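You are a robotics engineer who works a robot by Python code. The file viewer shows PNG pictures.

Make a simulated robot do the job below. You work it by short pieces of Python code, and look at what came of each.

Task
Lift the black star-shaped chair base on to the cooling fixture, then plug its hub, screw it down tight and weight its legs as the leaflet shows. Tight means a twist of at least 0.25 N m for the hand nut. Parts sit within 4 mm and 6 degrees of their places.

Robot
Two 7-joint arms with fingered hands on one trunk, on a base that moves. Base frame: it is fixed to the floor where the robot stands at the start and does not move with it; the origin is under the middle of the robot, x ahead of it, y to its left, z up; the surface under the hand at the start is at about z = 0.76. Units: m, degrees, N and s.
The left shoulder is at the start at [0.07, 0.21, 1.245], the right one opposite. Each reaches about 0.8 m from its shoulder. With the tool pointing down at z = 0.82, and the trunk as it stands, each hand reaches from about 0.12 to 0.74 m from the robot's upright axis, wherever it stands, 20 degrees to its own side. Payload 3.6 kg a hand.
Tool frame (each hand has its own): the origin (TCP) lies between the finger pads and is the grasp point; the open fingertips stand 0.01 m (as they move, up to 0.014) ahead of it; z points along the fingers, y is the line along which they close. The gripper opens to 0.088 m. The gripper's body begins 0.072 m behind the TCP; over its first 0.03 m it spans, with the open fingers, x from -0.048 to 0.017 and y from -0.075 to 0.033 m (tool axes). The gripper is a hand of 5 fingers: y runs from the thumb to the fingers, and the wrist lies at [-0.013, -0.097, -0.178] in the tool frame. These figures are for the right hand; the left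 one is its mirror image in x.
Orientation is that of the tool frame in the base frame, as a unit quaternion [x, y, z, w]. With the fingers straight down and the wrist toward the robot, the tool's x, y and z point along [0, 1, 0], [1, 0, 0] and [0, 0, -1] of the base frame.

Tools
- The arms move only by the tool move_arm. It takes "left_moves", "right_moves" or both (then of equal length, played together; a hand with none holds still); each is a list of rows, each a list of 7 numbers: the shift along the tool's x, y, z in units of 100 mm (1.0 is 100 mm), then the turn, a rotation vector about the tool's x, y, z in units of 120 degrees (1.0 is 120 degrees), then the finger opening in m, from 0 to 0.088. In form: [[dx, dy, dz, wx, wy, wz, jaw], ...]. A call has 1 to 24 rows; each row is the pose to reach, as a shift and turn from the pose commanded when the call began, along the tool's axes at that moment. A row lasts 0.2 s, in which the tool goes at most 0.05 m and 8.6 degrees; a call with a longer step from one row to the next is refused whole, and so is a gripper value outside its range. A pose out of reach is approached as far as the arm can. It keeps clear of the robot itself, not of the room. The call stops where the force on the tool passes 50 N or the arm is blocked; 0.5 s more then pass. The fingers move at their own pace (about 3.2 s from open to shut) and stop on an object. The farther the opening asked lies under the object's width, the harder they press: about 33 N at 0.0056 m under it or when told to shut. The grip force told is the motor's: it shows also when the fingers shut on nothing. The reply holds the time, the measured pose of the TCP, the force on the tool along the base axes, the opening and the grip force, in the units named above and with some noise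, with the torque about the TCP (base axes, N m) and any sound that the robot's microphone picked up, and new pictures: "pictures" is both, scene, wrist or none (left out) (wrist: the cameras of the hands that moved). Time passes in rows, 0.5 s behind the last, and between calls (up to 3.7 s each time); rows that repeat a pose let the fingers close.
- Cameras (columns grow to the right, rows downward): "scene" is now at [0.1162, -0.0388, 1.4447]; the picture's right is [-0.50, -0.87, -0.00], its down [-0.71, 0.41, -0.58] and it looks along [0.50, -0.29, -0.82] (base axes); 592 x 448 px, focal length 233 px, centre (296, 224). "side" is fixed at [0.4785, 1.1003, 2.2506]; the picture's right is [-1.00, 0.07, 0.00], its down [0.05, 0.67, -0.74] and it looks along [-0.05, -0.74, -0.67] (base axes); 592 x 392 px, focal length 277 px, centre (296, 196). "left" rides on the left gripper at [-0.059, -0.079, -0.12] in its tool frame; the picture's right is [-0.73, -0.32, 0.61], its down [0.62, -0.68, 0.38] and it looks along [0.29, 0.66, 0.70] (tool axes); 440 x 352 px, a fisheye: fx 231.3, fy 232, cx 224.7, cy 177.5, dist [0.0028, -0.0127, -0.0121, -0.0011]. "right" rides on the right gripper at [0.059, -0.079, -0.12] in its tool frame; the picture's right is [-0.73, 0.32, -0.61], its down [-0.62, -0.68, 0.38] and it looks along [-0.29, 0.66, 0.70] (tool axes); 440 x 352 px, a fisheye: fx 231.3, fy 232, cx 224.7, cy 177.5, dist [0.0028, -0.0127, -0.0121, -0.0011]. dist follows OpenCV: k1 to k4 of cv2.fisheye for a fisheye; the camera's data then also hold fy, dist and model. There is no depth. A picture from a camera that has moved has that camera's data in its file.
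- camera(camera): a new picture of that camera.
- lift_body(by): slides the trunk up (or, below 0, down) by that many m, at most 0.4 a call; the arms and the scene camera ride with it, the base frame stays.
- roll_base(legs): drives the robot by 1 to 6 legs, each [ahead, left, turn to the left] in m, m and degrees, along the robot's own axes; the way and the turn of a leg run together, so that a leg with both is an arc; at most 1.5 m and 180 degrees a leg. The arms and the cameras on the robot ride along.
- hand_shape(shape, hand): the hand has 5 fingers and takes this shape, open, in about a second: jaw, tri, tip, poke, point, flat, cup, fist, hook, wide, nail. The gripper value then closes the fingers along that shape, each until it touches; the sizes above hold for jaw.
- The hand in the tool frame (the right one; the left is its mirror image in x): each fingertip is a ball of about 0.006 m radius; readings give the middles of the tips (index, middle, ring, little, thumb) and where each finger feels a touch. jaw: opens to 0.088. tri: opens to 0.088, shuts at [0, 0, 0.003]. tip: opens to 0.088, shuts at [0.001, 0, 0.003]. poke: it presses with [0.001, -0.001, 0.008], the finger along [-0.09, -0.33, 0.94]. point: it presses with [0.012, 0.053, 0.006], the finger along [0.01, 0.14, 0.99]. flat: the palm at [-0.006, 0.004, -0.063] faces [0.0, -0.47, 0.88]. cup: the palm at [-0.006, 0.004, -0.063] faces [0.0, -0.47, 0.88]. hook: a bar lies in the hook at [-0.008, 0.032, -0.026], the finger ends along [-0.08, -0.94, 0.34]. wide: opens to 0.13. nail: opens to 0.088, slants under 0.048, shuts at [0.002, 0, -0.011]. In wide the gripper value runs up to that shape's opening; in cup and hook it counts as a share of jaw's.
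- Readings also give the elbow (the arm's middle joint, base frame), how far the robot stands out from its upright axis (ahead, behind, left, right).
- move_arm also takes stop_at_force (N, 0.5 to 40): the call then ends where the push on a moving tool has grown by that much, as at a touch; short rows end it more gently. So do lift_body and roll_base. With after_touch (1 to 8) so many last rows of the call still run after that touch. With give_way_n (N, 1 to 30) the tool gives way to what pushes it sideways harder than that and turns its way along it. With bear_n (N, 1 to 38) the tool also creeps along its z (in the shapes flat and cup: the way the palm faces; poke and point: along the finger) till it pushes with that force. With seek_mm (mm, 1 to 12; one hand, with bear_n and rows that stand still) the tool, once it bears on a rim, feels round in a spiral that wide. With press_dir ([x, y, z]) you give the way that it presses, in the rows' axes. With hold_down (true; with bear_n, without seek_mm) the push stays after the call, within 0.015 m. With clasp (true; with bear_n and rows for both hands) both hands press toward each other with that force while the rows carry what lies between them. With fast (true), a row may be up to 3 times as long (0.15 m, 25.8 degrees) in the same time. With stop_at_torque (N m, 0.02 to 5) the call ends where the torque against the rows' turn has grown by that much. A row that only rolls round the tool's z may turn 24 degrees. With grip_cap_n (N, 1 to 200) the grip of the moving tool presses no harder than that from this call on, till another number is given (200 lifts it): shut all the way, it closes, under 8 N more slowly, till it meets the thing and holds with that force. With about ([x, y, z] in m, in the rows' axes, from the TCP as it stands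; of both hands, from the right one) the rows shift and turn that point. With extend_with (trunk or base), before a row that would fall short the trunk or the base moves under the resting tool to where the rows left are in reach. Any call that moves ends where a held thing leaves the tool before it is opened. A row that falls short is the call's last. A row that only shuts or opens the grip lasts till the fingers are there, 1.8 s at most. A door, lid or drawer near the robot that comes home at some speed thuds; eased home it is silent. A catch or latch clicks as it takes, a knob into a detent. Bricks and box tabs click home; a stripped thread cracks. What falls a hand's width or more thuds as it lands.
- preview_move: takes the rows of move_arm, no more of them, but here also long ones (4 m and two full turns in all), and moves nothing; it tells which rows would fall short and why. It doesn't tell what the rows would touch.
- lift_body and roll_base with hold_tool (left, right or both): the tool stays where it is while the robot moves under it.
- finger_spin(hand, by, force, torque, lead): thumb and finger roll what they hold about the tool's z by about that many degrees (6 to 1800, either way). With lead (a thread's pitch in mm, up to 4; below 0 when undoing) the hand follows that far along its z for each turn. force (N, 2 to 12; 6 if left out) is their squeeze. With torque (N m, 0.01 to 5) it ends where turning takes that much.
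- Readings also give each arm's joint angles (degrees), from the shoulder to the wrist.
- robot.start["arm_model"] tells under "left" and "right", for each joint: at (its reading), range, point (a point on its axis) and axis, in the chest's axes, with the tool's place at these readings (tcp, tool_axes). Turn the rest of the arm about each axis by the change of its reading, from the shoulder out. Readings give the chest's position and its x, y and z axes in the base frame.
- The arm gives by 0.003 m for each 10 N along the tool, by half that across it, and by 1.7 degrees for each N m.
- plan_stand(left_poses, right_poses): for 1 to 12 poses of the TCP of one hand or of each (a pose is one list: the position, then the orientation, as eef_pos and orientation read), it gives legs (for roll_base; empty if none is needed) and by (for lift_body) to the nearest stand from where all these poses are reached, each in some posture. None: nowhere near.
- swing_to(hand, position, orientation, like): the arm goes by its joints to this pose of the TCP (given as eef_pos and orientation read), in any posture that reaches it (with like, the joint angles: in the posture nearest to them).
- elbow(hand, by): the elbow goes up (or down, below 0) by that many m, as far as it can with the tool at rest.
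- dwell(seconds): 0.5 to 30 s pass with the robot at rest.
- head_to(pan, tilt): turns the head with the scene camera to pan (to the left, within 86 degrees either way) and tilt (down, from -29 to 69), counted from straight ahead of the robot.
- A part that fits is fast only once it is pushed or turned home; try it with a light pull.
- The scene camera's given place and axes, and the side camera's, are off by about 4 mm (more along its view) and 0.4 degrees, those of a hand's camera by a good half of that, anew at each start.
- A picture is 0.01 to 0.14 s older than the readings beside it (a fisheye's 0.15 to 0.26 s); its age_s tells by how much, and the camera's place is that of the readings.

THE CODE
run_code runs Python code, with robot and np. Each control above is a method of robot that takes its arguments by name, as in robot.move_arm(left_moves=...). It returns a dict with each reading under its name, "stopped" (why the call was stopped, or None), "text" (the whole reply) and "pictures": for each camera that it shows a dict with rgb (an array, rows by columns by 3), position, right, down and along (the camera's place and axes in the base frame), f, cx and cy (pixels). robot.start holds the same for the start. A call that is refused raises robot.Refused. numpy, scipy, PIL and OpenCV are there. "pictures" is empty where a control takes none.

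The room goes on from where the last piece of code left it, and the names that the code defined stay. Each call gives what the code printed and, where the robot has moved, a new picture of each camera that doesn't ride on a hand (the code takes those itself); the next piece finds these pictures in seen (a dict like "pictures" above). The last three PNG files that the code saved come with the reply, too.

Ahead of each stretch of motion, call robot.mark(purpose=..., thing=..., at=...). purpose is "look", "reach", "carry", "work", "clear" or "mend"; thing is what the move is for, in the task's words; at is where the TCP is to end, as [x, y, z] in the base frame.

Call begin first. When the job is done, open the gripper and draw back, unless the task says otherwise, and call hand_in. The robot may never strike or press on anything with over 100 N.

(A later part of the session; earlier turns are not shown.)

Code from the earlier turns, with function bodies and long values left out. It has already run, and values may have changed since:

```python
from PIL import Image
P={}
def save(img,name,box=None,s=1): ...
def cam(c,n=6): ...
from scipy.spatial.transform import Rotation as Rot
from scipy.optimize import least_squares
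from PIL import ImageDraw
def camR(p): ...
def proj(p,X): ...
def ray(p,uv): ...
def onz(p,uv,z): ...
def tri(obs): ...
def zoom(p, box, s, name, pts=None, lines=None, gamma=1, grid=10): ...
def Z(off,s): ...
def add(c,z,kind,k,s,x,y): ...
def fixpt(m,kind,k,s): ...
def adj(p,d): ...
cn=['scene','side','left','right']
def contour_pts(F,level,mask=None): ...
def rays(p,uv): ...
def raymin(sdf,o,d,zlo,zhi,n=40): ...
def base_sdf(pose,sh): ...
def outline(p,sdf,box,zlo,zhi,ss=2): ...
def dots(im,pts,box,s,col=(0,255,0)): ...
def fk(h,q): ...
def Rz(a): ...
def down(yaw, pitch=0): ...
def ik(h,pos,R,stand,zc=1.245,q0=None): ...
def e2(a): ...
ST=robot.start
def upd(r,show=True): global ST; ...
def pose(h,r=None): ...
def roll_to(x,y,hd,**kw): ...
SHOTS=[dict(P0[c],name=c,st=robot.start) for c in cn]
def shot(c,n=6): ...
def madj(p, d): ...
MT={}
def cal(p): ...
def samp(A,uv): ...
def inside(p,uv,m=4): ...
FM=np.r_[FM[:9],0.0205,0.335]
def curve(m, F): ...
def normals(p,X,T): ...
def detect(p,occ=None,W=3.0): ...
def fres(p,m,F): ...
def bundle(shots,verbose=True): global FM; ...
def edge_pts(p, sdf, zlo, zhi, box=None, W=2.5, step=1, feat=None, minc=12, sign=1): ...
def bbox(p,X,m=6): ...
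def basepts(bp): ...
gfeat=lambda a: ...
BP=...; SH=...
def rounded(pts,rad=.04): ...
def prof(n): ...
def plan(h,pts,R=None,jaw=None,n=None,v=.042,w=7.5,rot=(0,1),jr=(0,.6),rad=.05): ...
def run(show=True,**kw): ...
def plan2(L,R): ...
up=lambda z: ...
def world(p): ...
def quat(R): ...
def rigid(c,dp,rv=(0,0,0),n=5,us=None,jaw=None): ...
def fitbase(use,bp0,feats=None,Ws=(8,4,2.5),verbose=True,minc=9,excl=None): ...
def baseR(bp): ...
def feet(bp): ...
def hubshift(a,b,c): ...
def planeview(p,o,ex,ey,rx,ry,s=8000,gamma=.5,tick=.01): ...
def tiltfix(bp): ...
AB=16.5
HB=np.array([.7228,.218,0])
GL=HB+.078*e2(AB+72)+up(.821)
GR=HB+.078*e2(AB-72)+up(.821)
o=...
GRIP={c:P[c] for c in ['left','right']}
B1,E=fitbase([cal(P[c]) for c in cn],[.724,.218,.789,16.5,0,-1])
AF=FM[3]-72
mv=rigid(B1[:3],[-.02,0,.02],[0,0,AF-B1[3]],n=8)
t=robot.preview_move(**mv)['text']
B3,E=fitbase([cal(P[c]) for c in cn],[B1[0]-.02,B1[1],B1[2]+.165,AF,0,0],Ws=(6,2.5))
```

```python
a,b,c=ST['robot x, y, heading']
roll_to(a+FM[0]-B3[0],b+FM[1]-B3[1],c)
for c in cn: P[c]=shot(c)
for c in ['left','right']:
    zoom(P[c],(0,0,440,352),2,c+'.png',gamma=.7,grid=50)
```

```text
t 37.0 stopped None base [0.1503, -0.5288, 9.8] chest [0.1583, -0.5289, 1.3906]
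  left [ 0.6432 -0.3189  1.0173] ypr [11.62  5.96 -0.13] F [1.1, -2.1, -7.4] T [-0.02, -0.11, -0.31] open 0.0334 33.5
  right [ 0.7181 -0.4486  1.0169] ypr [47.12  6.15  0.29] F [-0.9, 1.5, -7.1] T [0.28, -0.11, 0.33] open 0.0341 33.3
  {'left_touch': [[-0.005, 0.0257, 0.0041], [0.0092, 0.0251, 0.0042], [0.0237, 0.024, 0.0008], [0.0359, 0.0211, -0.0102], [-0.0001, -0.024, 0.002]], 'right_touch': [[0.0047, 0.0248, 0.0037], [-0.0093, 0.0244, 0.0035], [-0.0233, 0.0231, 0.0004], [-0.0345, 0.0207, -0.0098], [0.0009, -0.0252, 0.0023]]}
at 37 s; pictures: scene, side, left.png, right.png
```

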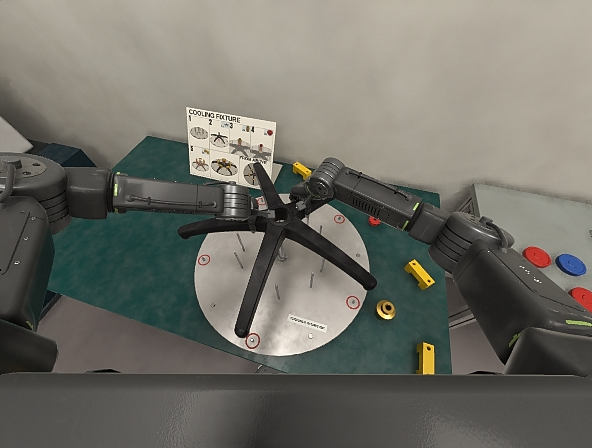

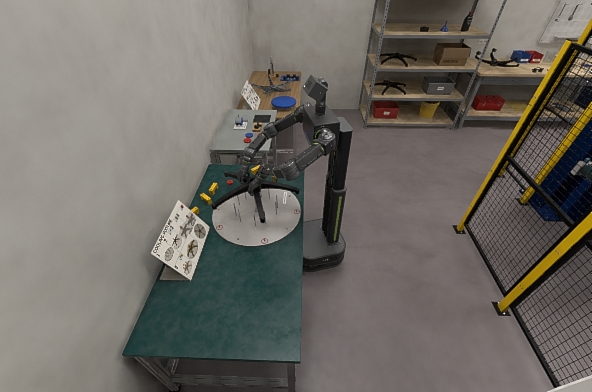

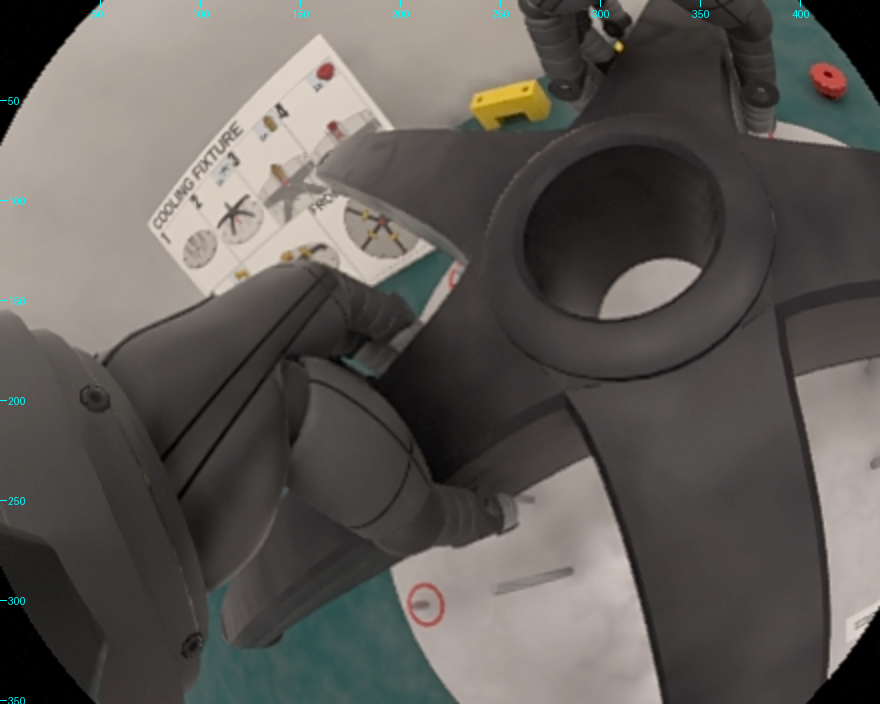

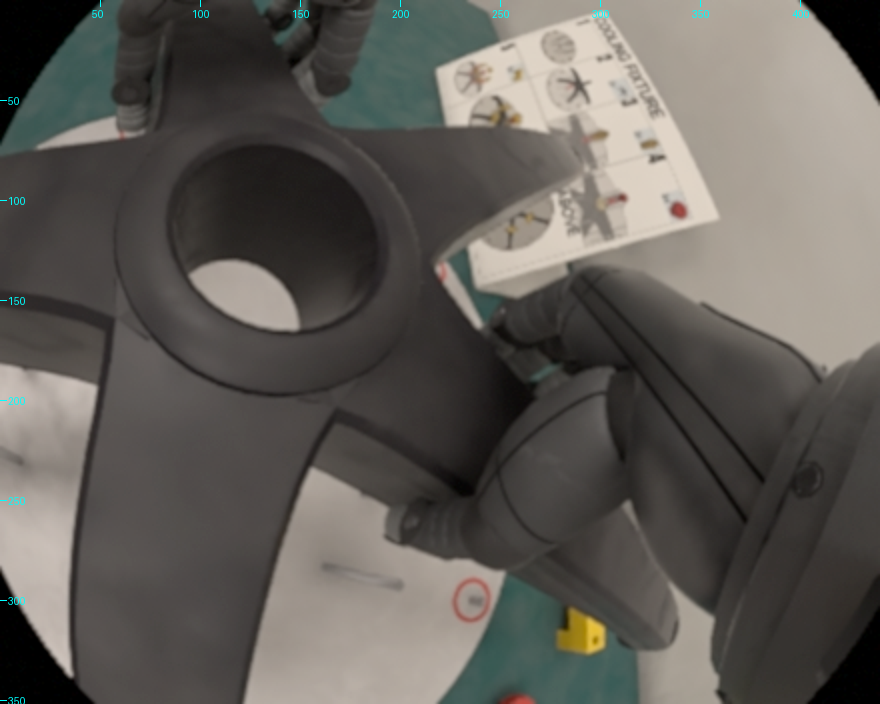

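```python
bfeat=lambda a: a[...,1]-.4*a[...,0]
B4,E=fitbase([cal(P[c]) for c in cn],[.659,-.395,.958,29.5,.5,.2],Ws=(6,2.5),feats=bfeat); print(feet(B4))
for c in cn: P[c]['F']=detect(cal(P[c]),occ=base_sdf(B4,SH))
SHOTS[8]['F']=detect(cal(SHOTS[8]),occ=base_sdf(BP,SH))
BS=lambda: [p for p in SHOTS if len(p.get('F',[]))>8]
bundle(BS())
B4,E=fitbase([cal(P[c]) for c in cn],B4,Ws=(2.5,),feats=bfeat); print(feet(B4))
p=cal(P['scene']); box=(170,150,400,365)
dots(dots(dots(zoom(p,box,5,None,gamma=.7,grid=50),outline(p,base_sdf(B4,SH),box,.93,1.08,1),box,5,(255,255,0)),E[0],box,5,(255,0,0)),P['scene']['F'][:,4:],box,5,(0,0,255)).save('a.png')
p=cal(P['left']); o=fixpt(FM,'ring',0,0); d=o-p['position']; ex=np.cross(d,[0,0,1]); ex/=np.linalg.norm(ex)
planeview(p,o,ex,np.array([0,0,-1.]),(-.03,.03),(-.03,.03),gamma=1).save('b.png')
```

```text
[ 0.6585 -0.3958  0.959  29.5394  0.389   0.2296] 0.3 [477, 165, 390, 470]
[ 0.6584 -0.396   0.959  29.4904  0.4454  0.2811] 0.23 [477, 167, 315, 353]
[[ 0.918  -0.2492  0.9588]
 [ 0.5991 -0.1038  0.9615]
 [ 0.3622 -0.3622  0.9607]
 [ 0.5348 -0.6673  0.9575]
 [ 0.8782 -0.5974  0.9563]]
FM [  0.6624  -0.3886   0.775  101.641    0.2983   0.1503   0.0361   0.1258   0.1573   0.0203   0.3275] 
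sd [0.0012 0.0011 0.0021 0.0711 0.0004 0.0002 0.0001 0.0004 0.001  0.0001 0.0004]
scene [ 0.0015  0.0024  0.0042 -0.3482 -0.1862 -0.1413] [0.0011 0.0014 0.0018 0.0666 0.0662 0.0771]
side [-0.0018  0.001   0.0061  0.1783  0.1021  0.2516] [0.0029 0.0037 0.0031 0.0979 0.0854 0.1114]
left [-0.0016  0.0003  0.0004  0.0718 -0.1248 -0.2983] [0.0015 0.0013 0.0017 0.0994 0.0903 0.0805]
right [ 0.001  -0.004   0.0016 -0.0485 -0.0155  0.3074] [0.0013 0.0013 0.0017 0.0665 0.0604 0.0713]
scene 191 0.06 [ 0.0002 -0.0003 -0.0003  0.0064 -0.0194  0.006 ]
side 85 0.09 None
left 129 0.06 [-0.0005  0.     -0.0005 -0.0161  0.0456  0.0118]
right 170 0.06 [-0.0002 -0.0003  0.0003  0.0143  0.0547  0.0093]
scene 149 0.07 [-0.0001  0.0002  0.0001 -0.0129  0.0145  0.0029]
side 88 0.1 None
left 14 0.05 [ 0.0004 -0.0001  0.0002 -0.0278 -0.0567  0.0188]
right 148 0.09 [ 0.0006  0.0002 -0.0002 -0.017  -0.0375  0.005 ]
right 31 0.08 [-0.0001  0.0002 -0.0001  0.0144 -0.021  -0.0282]
scene 97 0.09 [-0.0003 -0.0001  0.0001 -0.004   0.0105 -0.    ]
side 53 0.11 None
left 14 0.06 [ 0.0001  0.0003  0.0003  0.0414 -0.0087 -0.0129]
right 17 0.05 [-0.0002  0.0001  0.0001  0.0166  0.0177 -0.0131]
[ 0.6584 -0.3953  0.9588 29.5553  0.5772  0.1172] 0.19 [478, 163, 226, 377]
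[[ 0.9179 -0.2482  0.9597]
 [ 0.5986 -0.1031  0.9618]
 [ 0.362  -0.3618  0.9597]
 [ 0.5349 -0.6669  0.9563]
 [ 0.8785 -0.5966  0.9563]]
at 37 s; pictures: a.png, b.png
```

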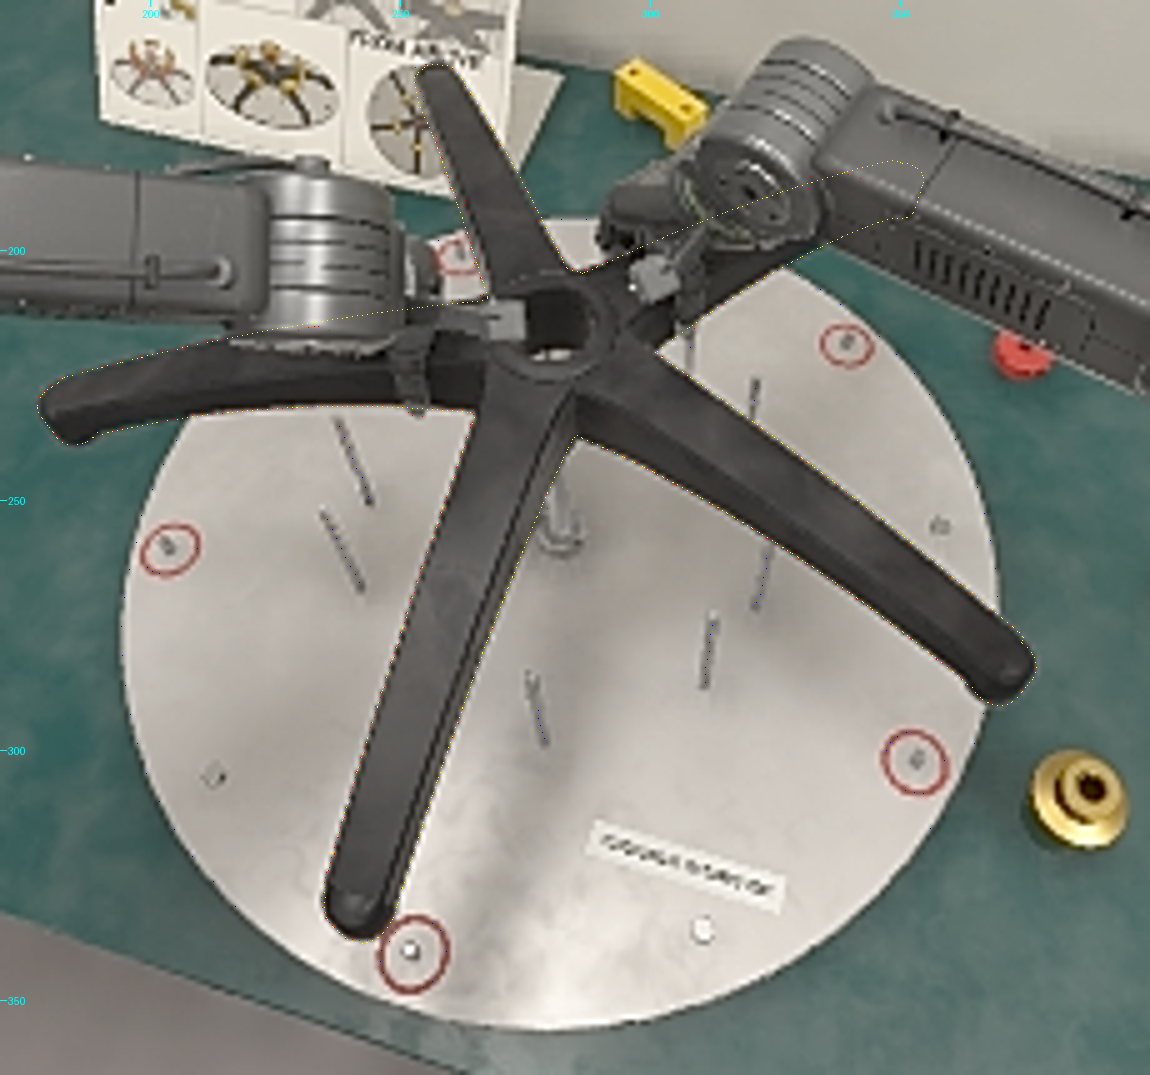

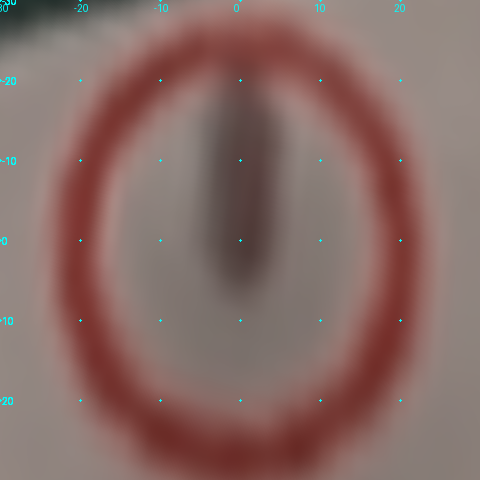

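```python
AF=FM[3]-72
run(**rigid(B4[:3],[FM[0]-B4[0],FM[1]-B4[1],-.02],[-.45,-.15,AF-B4[3]],n=4))
upd(robot.lift_body(by=-.135))
for c in cn: P[c]=shot(c)
for c in ['left','right']:
    zoom(P[c],(0,0,440,352),2,c+'.png',gamma=.7,grid=50)
def local(p,occ=None):
    # per-picture correction from the fixture's features
    p['F']=detect(cal(p),occ=occ)
    if p['name']=='side' or len(p['F'])<6: return cal(p)
    q=madj(p,MT[p['name']]); sg=np.array([.0007]*3+[.08]*3)
    def res(d):
        r=fres(adj(q,d),FM,p['F'])/.3; return np.r_[r/(1+(r/1.5)**2)**.35,d/sg]
    p['d']=least_squares(res,np.zeros(6),x_scale=sg).x; print(p['name'],len(p['F']),p['d']); return cal(p)
g=[FM[0],FM[1],.804,AF,0,0]
use=[local(P[c],base_sdf(g,SH)) for c in cn]
B5,E=fitbase(use,g,Ws=(5,2.5),feats=bfeat); print(B5[:4]-[*FM[:3],AF])
p=use[0]; box=(160,150,400,375)
dots(zoom(p,box,5,None,gamma=.7,grid=50),outline(p,base_sdf(B5,SH),box,.78,.92,1),box,5,(255,255,0)).save('a.png')
```

```text
t 38.2 stopped None base [0.1503, -0.5288, 9.8] chest [0.1568, -0.5278, 1.3903]
  left [ 0.6472 -0.3109  0.9969] ypr [11.75  5.94 -0.69] F [0.8, 1.0, -8.6] T [0.03, -0.14, -0.21] open 0.0332 32.7
  right [ 0.7207 -0.441   0.9968] ypr [47.25  6.17  0.05] F [-0.4, 0.0, -6.4] T [0.27, -0.15, 0.32] open 0.0341 32.7
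  {'left_touch': [[-0.005, 0.0258, 0.0039], [0.0095, 0.0249, 0.0043], [0.023, 0.0219, 0.0011], [0.0354, 0.0213, -0.0105], [-0.0005, -0.0239, 0.0022]], 'right_touch': [[0.0057, 0.0247, 0.0034], [-0.0092, 0.0233, 0.0041], [-0.023, 0.0229, 0.0001], [-0.0363, 0.0215, -0.0094], [-0.0004, -0.0247, 0.002]], "left joints allow a turn about the tool's z of": [40.0, -100.0], "right joints allow a turn about the tool's z of": [100.0, -60.0]}
t 40.3 stopped None base [0.1503, -0.5288, 9.8] chest [0.1573, -0.5279, 1.2544]
  left [ 0.6479 -0.3113  0.863 ] ypr [11.75  5.85 -0.62] F [1.8, 0.3, -8.9] T [0.02, -0.16, -0.2] open 0.0332 33.0
  right [ 0.7203 -0.4399  0.8615] ypr [47.25  6.07  0.09] F [-1.3, -0.4, -7.0] T [0.25, -0.09, 0.4] open 0.0341 33.1
  {'left_touch': [[-0.0047, 0.0255, 0.0045], [0.0085, 0.0256, 0.0035], [0.0226, 0.0232, 0.0009], [0.0354, 0.0206, -0.01], [-0.0011, -0.0242, 0.0015]], 'right_touch': [[0.0053, 0.0255, 0.0048], [-0.0098, 0.0241, 0.0037], [-0.0231, 0.0228, 0.0012], [-0.0354, 0.0212, -0.0104], [0.0, -0.0246, 0.0025]]}
scene 45 [-0.0002 -0.0001 -0.0001 -0.0172  0.0148 -0.0085]
left 17 [-0.0002 -0.0008  0.0017  0.0683 -0.0022 -0.0422]
right 12 [ 0.     -0.0003  0.0008  0.0073 -0.055  -0.0471]
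[ 0.6622 -0.3883  0.805  29.7559  0.3704 -0.0443] 0.27 [458, 185, 388, 408]
[ 0.6626 -0.3883  0.8041 29.7328  0.3007 -0.2601] 0.23 [454, 183, 403, 337]
[0.0002 0.0003 0.0291 0.0918]
at 40 s; pictures: scene, side, left.png, right.png, a.png
```

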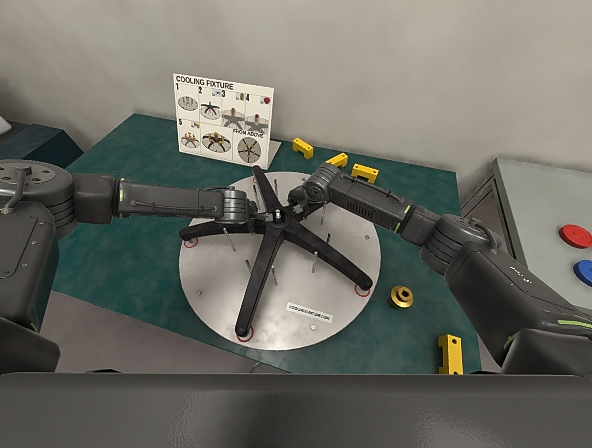

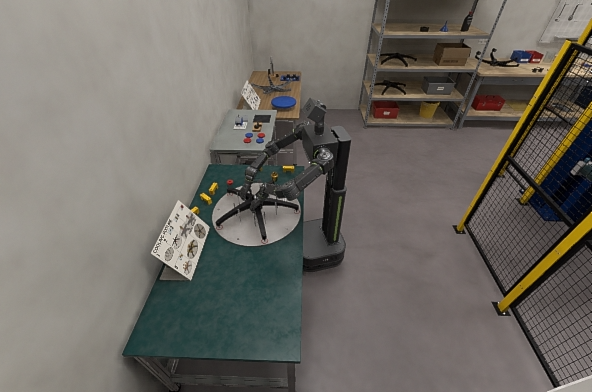

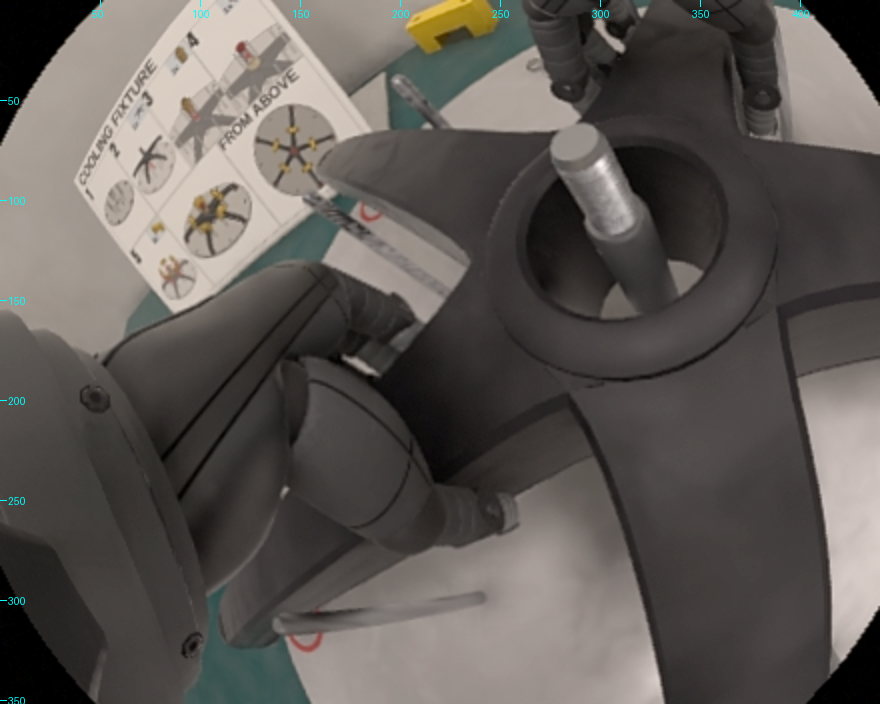

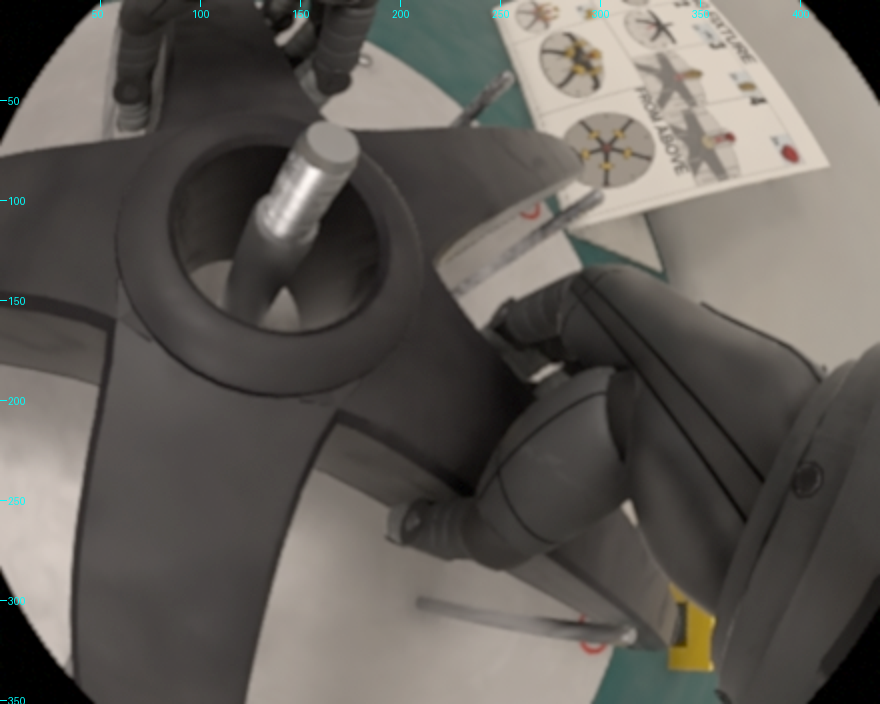

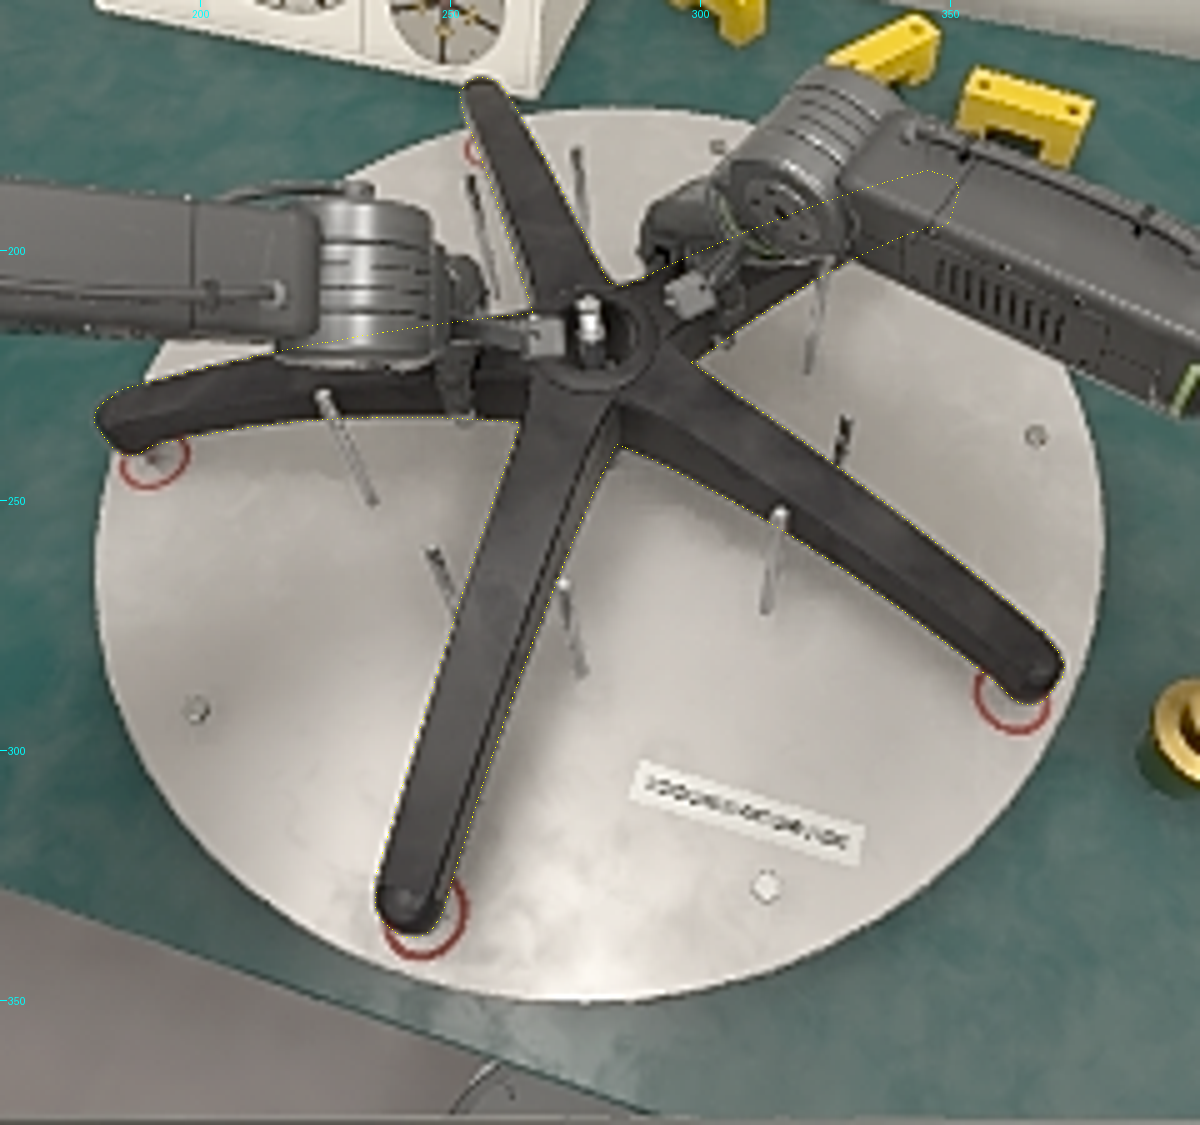

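```python
print('stud top',tri([(use[2],np.array([576,146])/2),(use[3],np.array([332,144.5])/2)]),FM[:3]+up(FM[8]))
STUDV=[use[2],use[3]]
run(**rigid(B5[:3],[0,0,-.033],[-.15,.1,-.05],n=8),stop_at_force=10)
for c in cn: P[c]=shot(c)
g=[FM[0],FM[1],B5[2]+ST['left_eef_pos'][2]-.8625,AF,0,0]
use=[local(P[c],base_sdf(g,SH)) for c in cn]
B6,E=fitbase(use,g,Ws=(5,2.5),feats=bfeat); print(B6[:4]-[*FM[:3],AF])
p=use[0]; box=(160,150,400,375)
dots(zoom(p,box,5,None,gamma=.7,grid=50),outline(p,base_sdf([*FM[:3],AF,0,0],SH),box,.76,.9,1),box,5,(255,255,0)).save('a.png')
```

```text
stud top (array([ 0.663 , -0.3882,  0.9312]), [array([-0.9, -0.7]), array([-1. ,  0.7])]) [ 0.6624 -0.3886  0.9323]
t 42.6 stopped stopped in row 8 (right hand): the force on the tool changed by as much as was asked; the commanded pose now lies on the row's line, as far along as the tool got base [0.1503, -0.5288, 9.8] chest [0.1575, -0.5279, 1.2549]
  left [ 0.6473 -0.311   0.8369] ypr [11.75  5.94 -0.69] F [-0.6, -1.2, -4.5] T [0.03, -0.09, -0.2] open 0.0331 32.9
  right [ 0.7205 -0.4416  0.8375] ypr [47.08  6.73 -0.43] F [-0.7, 0.8, -5.0] T [0.27, -0.18, 0.31] open 0.0341 33.5
  {'left_touch': [[-0.0048, 0.026, 0.0045], [0.0086, 0.0254, 0.005], [0.0229, 0.0243, 0.0005], [0.0353, 0.0211, -0.0105], [0.0006, -0.0234, 0.0023]], 'right_touch': [[0.0049, 0.025, 0.0039], [-0.0098, 0.0245, 0.0049], [-0.0234, 0.0232, 0.0012], [-0.0347, 0.0211, -0.0094], [-0.0006, -0.0248, 0.0029]], "left joints allow a turn about the tool's z of": [40.0, -100.0], "right joints allow a turn about the tool's z of": [90.0, -50.0], 'stopped in row 8 (right hand)': "the force on the tool changed by as much as was asked; the commanded pose now lies on the row's line, as far along as the tool got"}
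scene 49 [-0.0005 -0.      0.0002 -0.0163  0.0154 -0.0191]
left 15 [ 0.0006 -0.0012  0.0002 -0.0101  0.0066 -0.0714]
right 13 [-0.001  -0.0001 -0.      0.0087  0.0214 -0.0346]
[ 0.6626 -0.3883  0.7777 29.5548 -0.017   0.1577] 0.31 [422, 189, 389, 446]
[ 0.6629 -0.388   0.7771 29.6036  0.0464  0.0515] 0.25 [420, 189, 376, 351]
[ 0.0005  0.0006  0.002  -0.0374]
at 43 s; pictures: scene, side, a.png
```

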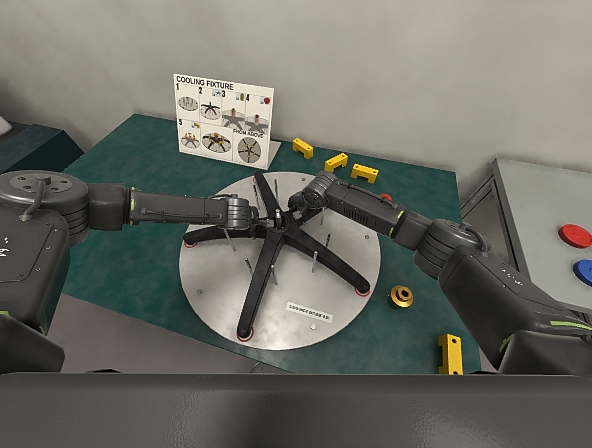

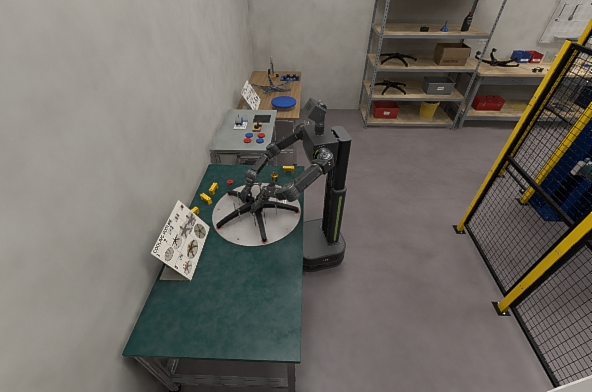

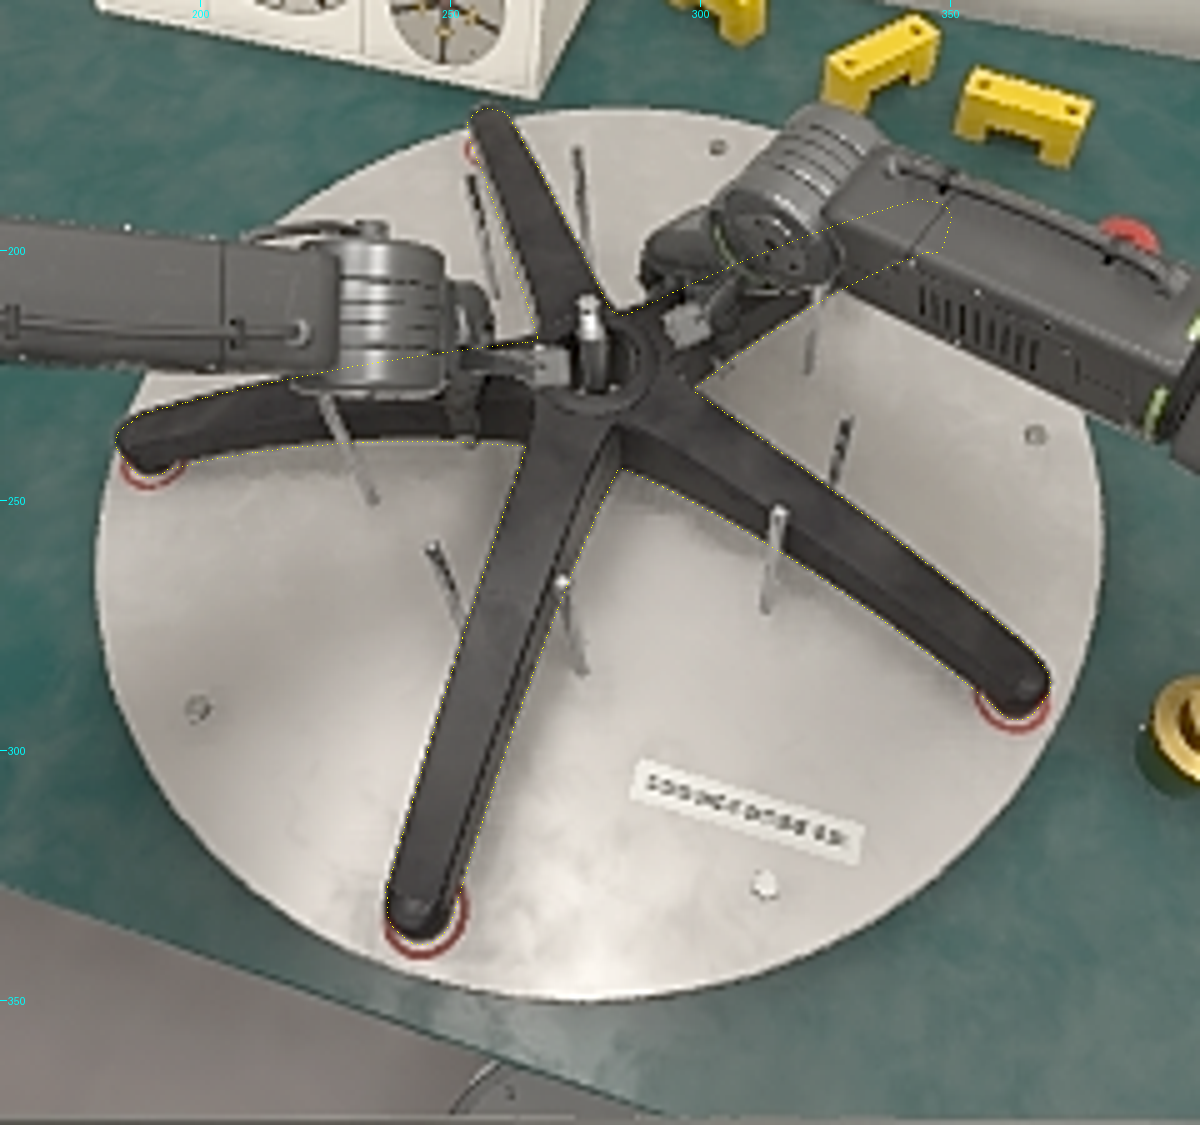

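```python
for i,p in enumerate(SHOTS): print(i,p['name'],p['st']['clock'],end='; ')
def look(p,X,half=.06,s=3000,gamma=.8,pts=None,lines=None):
    X=np.array(X,float); d=X-p['position']; d/=np.linalg.norm(d); ex=np.cross(d,[0,0,1]); ex/=np.linalg.norm(ex); ey=np.cross(d,ex)
    im=planeview(p,X,ex,ey,(-half,half),(-half,half),s=s,gamma=gamma,tick=None); dr=ImageDraw.Draw(im); o=p['position']
    def to(Q):
        Q=np.atleast_2d(Q)-o; Q=Q*(((X-o)@d)/(Q@d))[:,None]+o-X; return np.c_[(Q@ex+half)*s,(Q@ey+half)*s]
    if pts is not None:
        for x,y in to(pts): dr.line([(x-4,y),(x+4,y)],fill=(255,0,255)); dr.line([(x,y-4),(x,y+4)],fill=(255,0,255))
    for L in lines or []: dr.line([tuple(t) for t in to(L)],fill=(0,255,255))
    return im
def sheet(ims,name,cols=3):
    w=max(i.width for i in ims); h=max(i.height for i in ims); S=Image.new('RGB',(w*min(cols,len(ims)),h*((len(ims)+cols-1)//cols)))
    for k,i in enumerate(ims): S.paste(i,(w*(k%cols),h*(k//cols)))
    S.save(name)
def find(name,t): return [p for p in SHOTS if p['name']==name and abs(p['st']['clock']-t)<.05][-1]
def circ(c,r): return [np.array(c)+r*e2(a) for a in range(0,361,15)]
ZT=.7635
def plug_sdf(x):
    cx,cy,r0,r1,h1,r2,h2=x[:7]; z0=x[7] if len(x)>7 else ZT
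    def f(X):
        rho=np.hypot(X[...,0]-cx,X[...,1]-cy); z=X[...,2]-z0
        return np.minimum(np.maximum.reduce([rho-(r0+(r1-r0)*z/h1),-z,z-h1]),np.maximum.reduce([rho-r2,h1-.002-z,z-h2]))
    return f
def fitobj(use,mk,x0,sig,feat,size,zr,Ws=(4,2.5),minc=15,free=None,ctr=None):
    x=np.array(x0,float); x0=x.copy(); sig=np.array(sig,float)
    for W in Ws:
        c=np.r_[x[:2],0]; cor=[c+[a*size,b*size,z] for a in(-1,0,1) for b in(-1,0,1) for z in zr]
        E=[edge_pts(p,mk(x),*zr,bbox(p,cor),W=W,feat=feat,minc=minc,sign=-1) for p in use]; Dr=[rays(p,e) for p,e in zip(use,E)]
        def res(y):
            xx=x+(y-1)*sig*100; f=mk(xx); r=[]
            for p,d in zip(use,Dr):
                if len(d): v,t=raymin(f,p['position'],d,*zr,n=30); r.append(v/np.maximum(t,.25)*p['f'])
            r=np.concatenate(r)/.3; return np.r_[r/(1+(r/1.5)**2)**.35/2,(xx-x0)/sig]
        S=least_squares(res,np.ones(len(x)),x_scale=.01,diff_step=2e-4,max_nfev=25); x=x+(S.x-1)*sig*100
    print(x,'res',np.median(abs(S.fun[:-len(x)])*.6).round(2),[len(e) for e in E]); return x
yfeat=lambda a: a[...,0]-a[...,2]
use=[cal(find('scene',t)) for t in (0,37,42.6)]
PL=fitobj(use,plug_sdf,[.522,-.765,.023,.025,.052,.015,.072],[.01]*7,yfeat,.035,(.76,.85))
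def pluglines(x,z0=ZT): c=np.r_[x[:2],z0]; return [circ(c,x[2]),circ(c+up(x[4]),x[3]),circ(c+up(x[6]),x[5])]
ims=[look(p,np.r_[PL[:2],.8],lines=pluglines(PL)) for p in use]
rfeat=lambda a: a[...,0]-a[...,1]
use2=[cal(find(*k)) for k in [('scene',0),('left',0),('scene',3.6),('left',37),('side',0)]]
NU=fitobj(use2,plug_sdf,[.894,-.738,.014,.014,.01,.022,.025],[.01]*7,rfeat,.035,(.76,.8))
ims+=[look(p,np.r_[NU[:2],.777],half=.04,s=4500) for p in use2]
sheet(ims,'a.png')
```

```text
0 scene 0.0; 1 side 0.0; 2 left 0.0; 3 right 0.0; 4 scene 3.6; 5 side 3.6; 6 left 3.6; 7 right 3.6; 8 right 8.1; 9 scene 11.5; 10 left 11.5; 11 right 11.5; 12 left 16.1; 13 right 16.1; 14 scene 17.8; 15 side 17.8; 16 left 17.8; 17 right 17.8; 18 left 18.8; 19 right 18.8; 20 scene 20.6; 21 side 20.6; 22 left 20.6; 23 right 20.6; 24 left 25.5; 25 right 25.5; 26 scene 27.6; 27 side 27.6; 28 left 27.6; 29 right 27.6; 30 scene 33.0; 31 side 33.0; 32 left 33.0; 33 right 33.0; 34 scene 37.0; 35 side 37.0; 36 left 37.0; 37 right 37.0; 38 scene 40.3; 39 side 40.3; 40 left 40.3; 41 right 40.3; 42 scene 42.6; 43 side 42.6; 44 left 42.6; 45 right 42.6; [ 0.5224 -0.7569  0.0102  0.0294  0.0531  0.0178  0.0768] res 0.1 [74, 76, 74]
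[ 0.8958 -0.7356  0.013   0.0027  0.0174  0.023   0.0244] res 0.11 [36, 19, 68, 45, 22]
at 43 s; pictures: a.png
```

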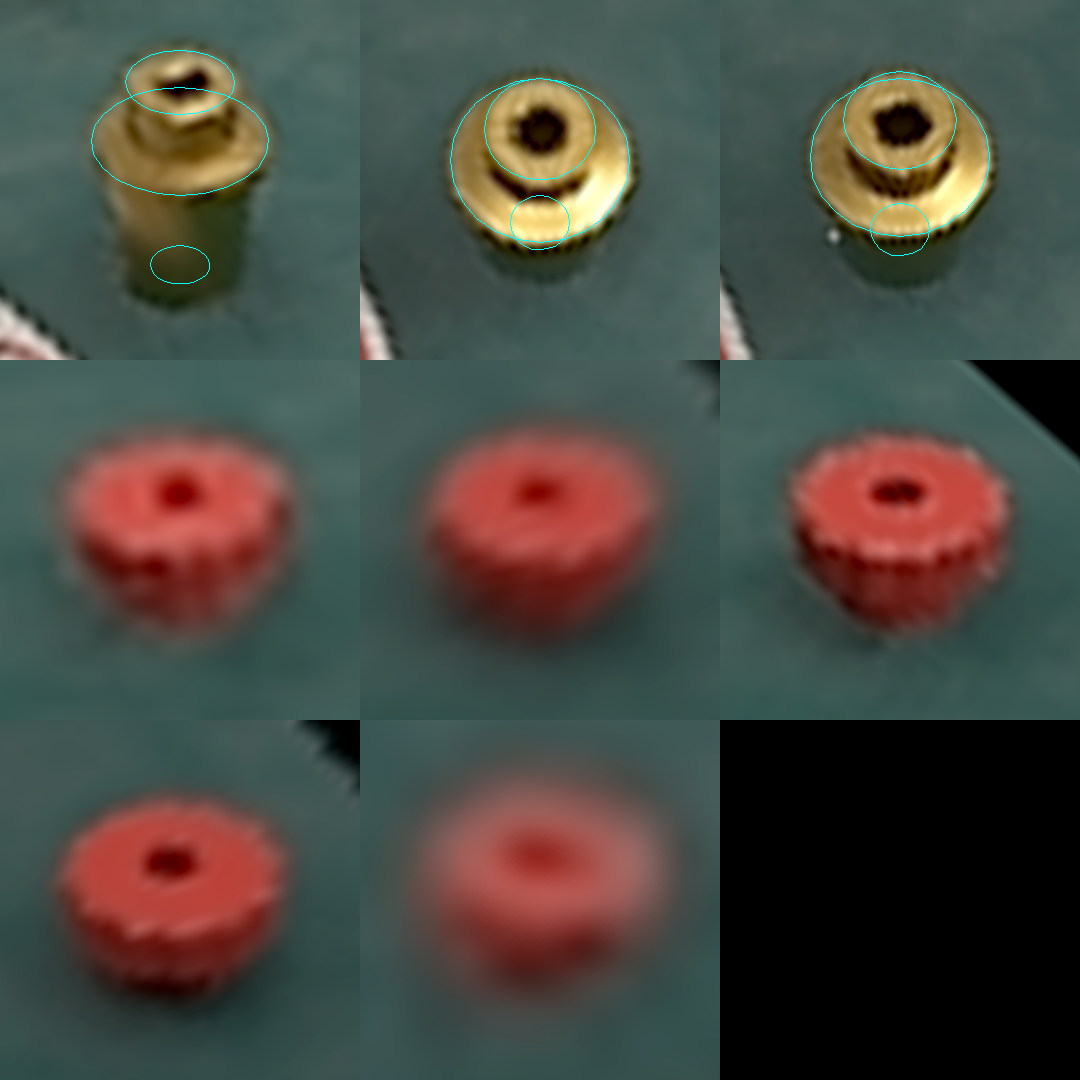

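```python
stand=ST['robot x, y, heading']; q0=ST['right_joint angles']; print(q0,ST['left_joint angles'])
for yaw in [20,45,65]:
    print(yaw,[ik('right',p,down(yaw),stand,1.255,q0) for p in [[.522,-.757,.833],[.522,-.757,.98],[.662,-.389,1.02],[.662,-.389,.9]]])
def w_sdf(x):
    cx,cy,a,L,Wd,Hh,nl,nh=x[:8]; z0=x[8] if len(x)>8 else ZT
    R=Rz(a) if len(x)<10 else Rot.from_euler('zyx',[a,x[10],x[9]],degrees=True).as_matrix()
    def f(X):
        q=(X-[cx,cy,z0])@R; u,v,z=abs(q[...,0]),abs(q[...,1]),q[...,2]
        return np.maximum.reduce([u-L/2,v-Wd/2,-z,z-Hh,np.minimum(nl/2-u,nh-z)])
    return f
def wlines(x):
    cx,cy,a,L,Wd,Hh,nl,nh=x[:8]; z0=x[8] if len(x)>8 else ZT
    R=Rz(a) if len(x)<10 else Rot.from_euler('zyx',[a,x[10],x[9]],degrees=True).as_matrix()
    pr=[(-L/2,0),(-L/2,Hh),(L/2,Hh),(L/2,0),(nl/2,0),(nl/2,nh),(-nl/2,nh),(-nl/2,0),(-L/2,0)]; T=lambda u,v,z: R@[u,v,z]+[cx,cy,z0]
    return [[T(u,s*Wd/2,z) for u,z in pr] for s in(1,-1)]+[[T(u,-Wd/2,z),T(u,Wd/2,z)] for u,z in pr[:4]]+[[T(s*FM[6]+.0045*np.cos(t),.0045*np.sin(t),Hh) for t in np.linspace(0,6.29,16)] for s in(1,-1)]
WS={}; ims=[]
for n,g,vs in [(1,(1.135,-.39,45),[0,2,3,4,36,42]),(2,(1.063,-.543,-47),[0,2,3,4,42]),(3,(1.02,-.66,77),[0,2,3,4,42]),(4,(.675,-.885,37),[0,1,34,37]),(5,(.393,-.872,-8),[0,1,3,34,42])]:
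    use=[cal(SHOTS[i]) for i in vs]
    WS[n]=fitobj(use,w_sdf,[*g,.1,.028,.045,.045,.02],[.01,.01,5,.01,.01,.01,.01,.01],yfeat,.06,(.755,.82))
    ims+=[look(p,np.r_[WS[n][:2],.785],half=.07,s=2200,lines=wlines(WS[n])) for p in use[-3:]]
sheet(ims,'a.png')
```

```text
[53.7, 16.5, -73.8, 69.6, 47.1, -52.6, 16.5] [77.1, 34.0, -116.0, 96.0, 36.4, -53.5, 92.5]
20 [(array([  4.,  80., -57., 128.,   0., -40.,  76.]), np.float64(0.0), array([ 0.32, -1.01,  1.18])), (array([ 37.,  99., -69., 144.,  34., -41.,  61.]), np.float64(16.3), array([ 0.3 , -1.03,  1.28])), (array([  97.,   13., -109.,   98.,   56.,  -65.,   87.]), np.float64(0.0), array([ 0.56, -0.71,  1.29])), (array([  78.,   12., -107.,   89.,   38.,  -63.,   87.]), np.float64(0.0), array([ 0.55, -0.71,  1.18]))]
45 [(array([  7.,  83., -58., 122.,  26., -20.,  35.]), np.float64(0.0), array([ 0.33, -1.02,  1.2 ])), (array([ 23., 104., -55., 140.,  58., -24.,  22.]), np.float64(0.0), array([ 0.3 , -1.02,  1.31])), (array([ 86.,  21., -96.,  98.,  57., -58.,  52.]), np.float64(0.1), array([ 0.56, -0.75,  1.23])), (array([ 67.,  19., -92.,  89.,  41., -52.,  49.]), np.float64(0.0), array([ 0.54, -0.75,  1.14]))]
65 [(array([  8.,  82., -55., 116.,  82., -20., -34.]), np.float64(0.0), array([ 0.33, -1.01,  1.19])), (array([ 32., 101., -60., 134.,  98., -30., -31.]), np.float64(0.0), array([ 0.3 , -1.02,  1.29])), (array([ 83.,  23., -91.,  93.,  72., -51.,  20.]), np.float64(0.0), array([ 0.56, -0.76,  1.22])), (array([ 64.,  20., -86.,  84.,  58., -46.,  13.]), np.float64(0.0), array([ 0.53, -0.75,  1.13]))]
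[ 1.1308 -0.3859 53.93    0.0957  0.0306  0.0448  0.0489  0.0182] res 0.12 [76, 108, 88, 122, 136, 86]
[  1.0615  -0.5408 -44.5863   0.0964   0.0304   0.0437   0.0484   0.0156] res 0.1 [62, 80, 86, 104, 92]
[ 1.0184 -0.6581 76.2381  0.0961  0.0299  0.0457  0.0488  0.0173] res 0.08 [78, 100, 75, 133, 100]
[ 0.6769 -0.888  37.4155  0.0962  0.0306  0.045   0.0475  0.0175] res 0.08 [94, 42, 128, 0]
[ 0.397  -0.8734 -8.2484  0.0964  0.0295  0.0469  0.0495  0.0181] res 0.07 [120, 38, 120, 89, 119]
at 43 s; pictures: a.png
```

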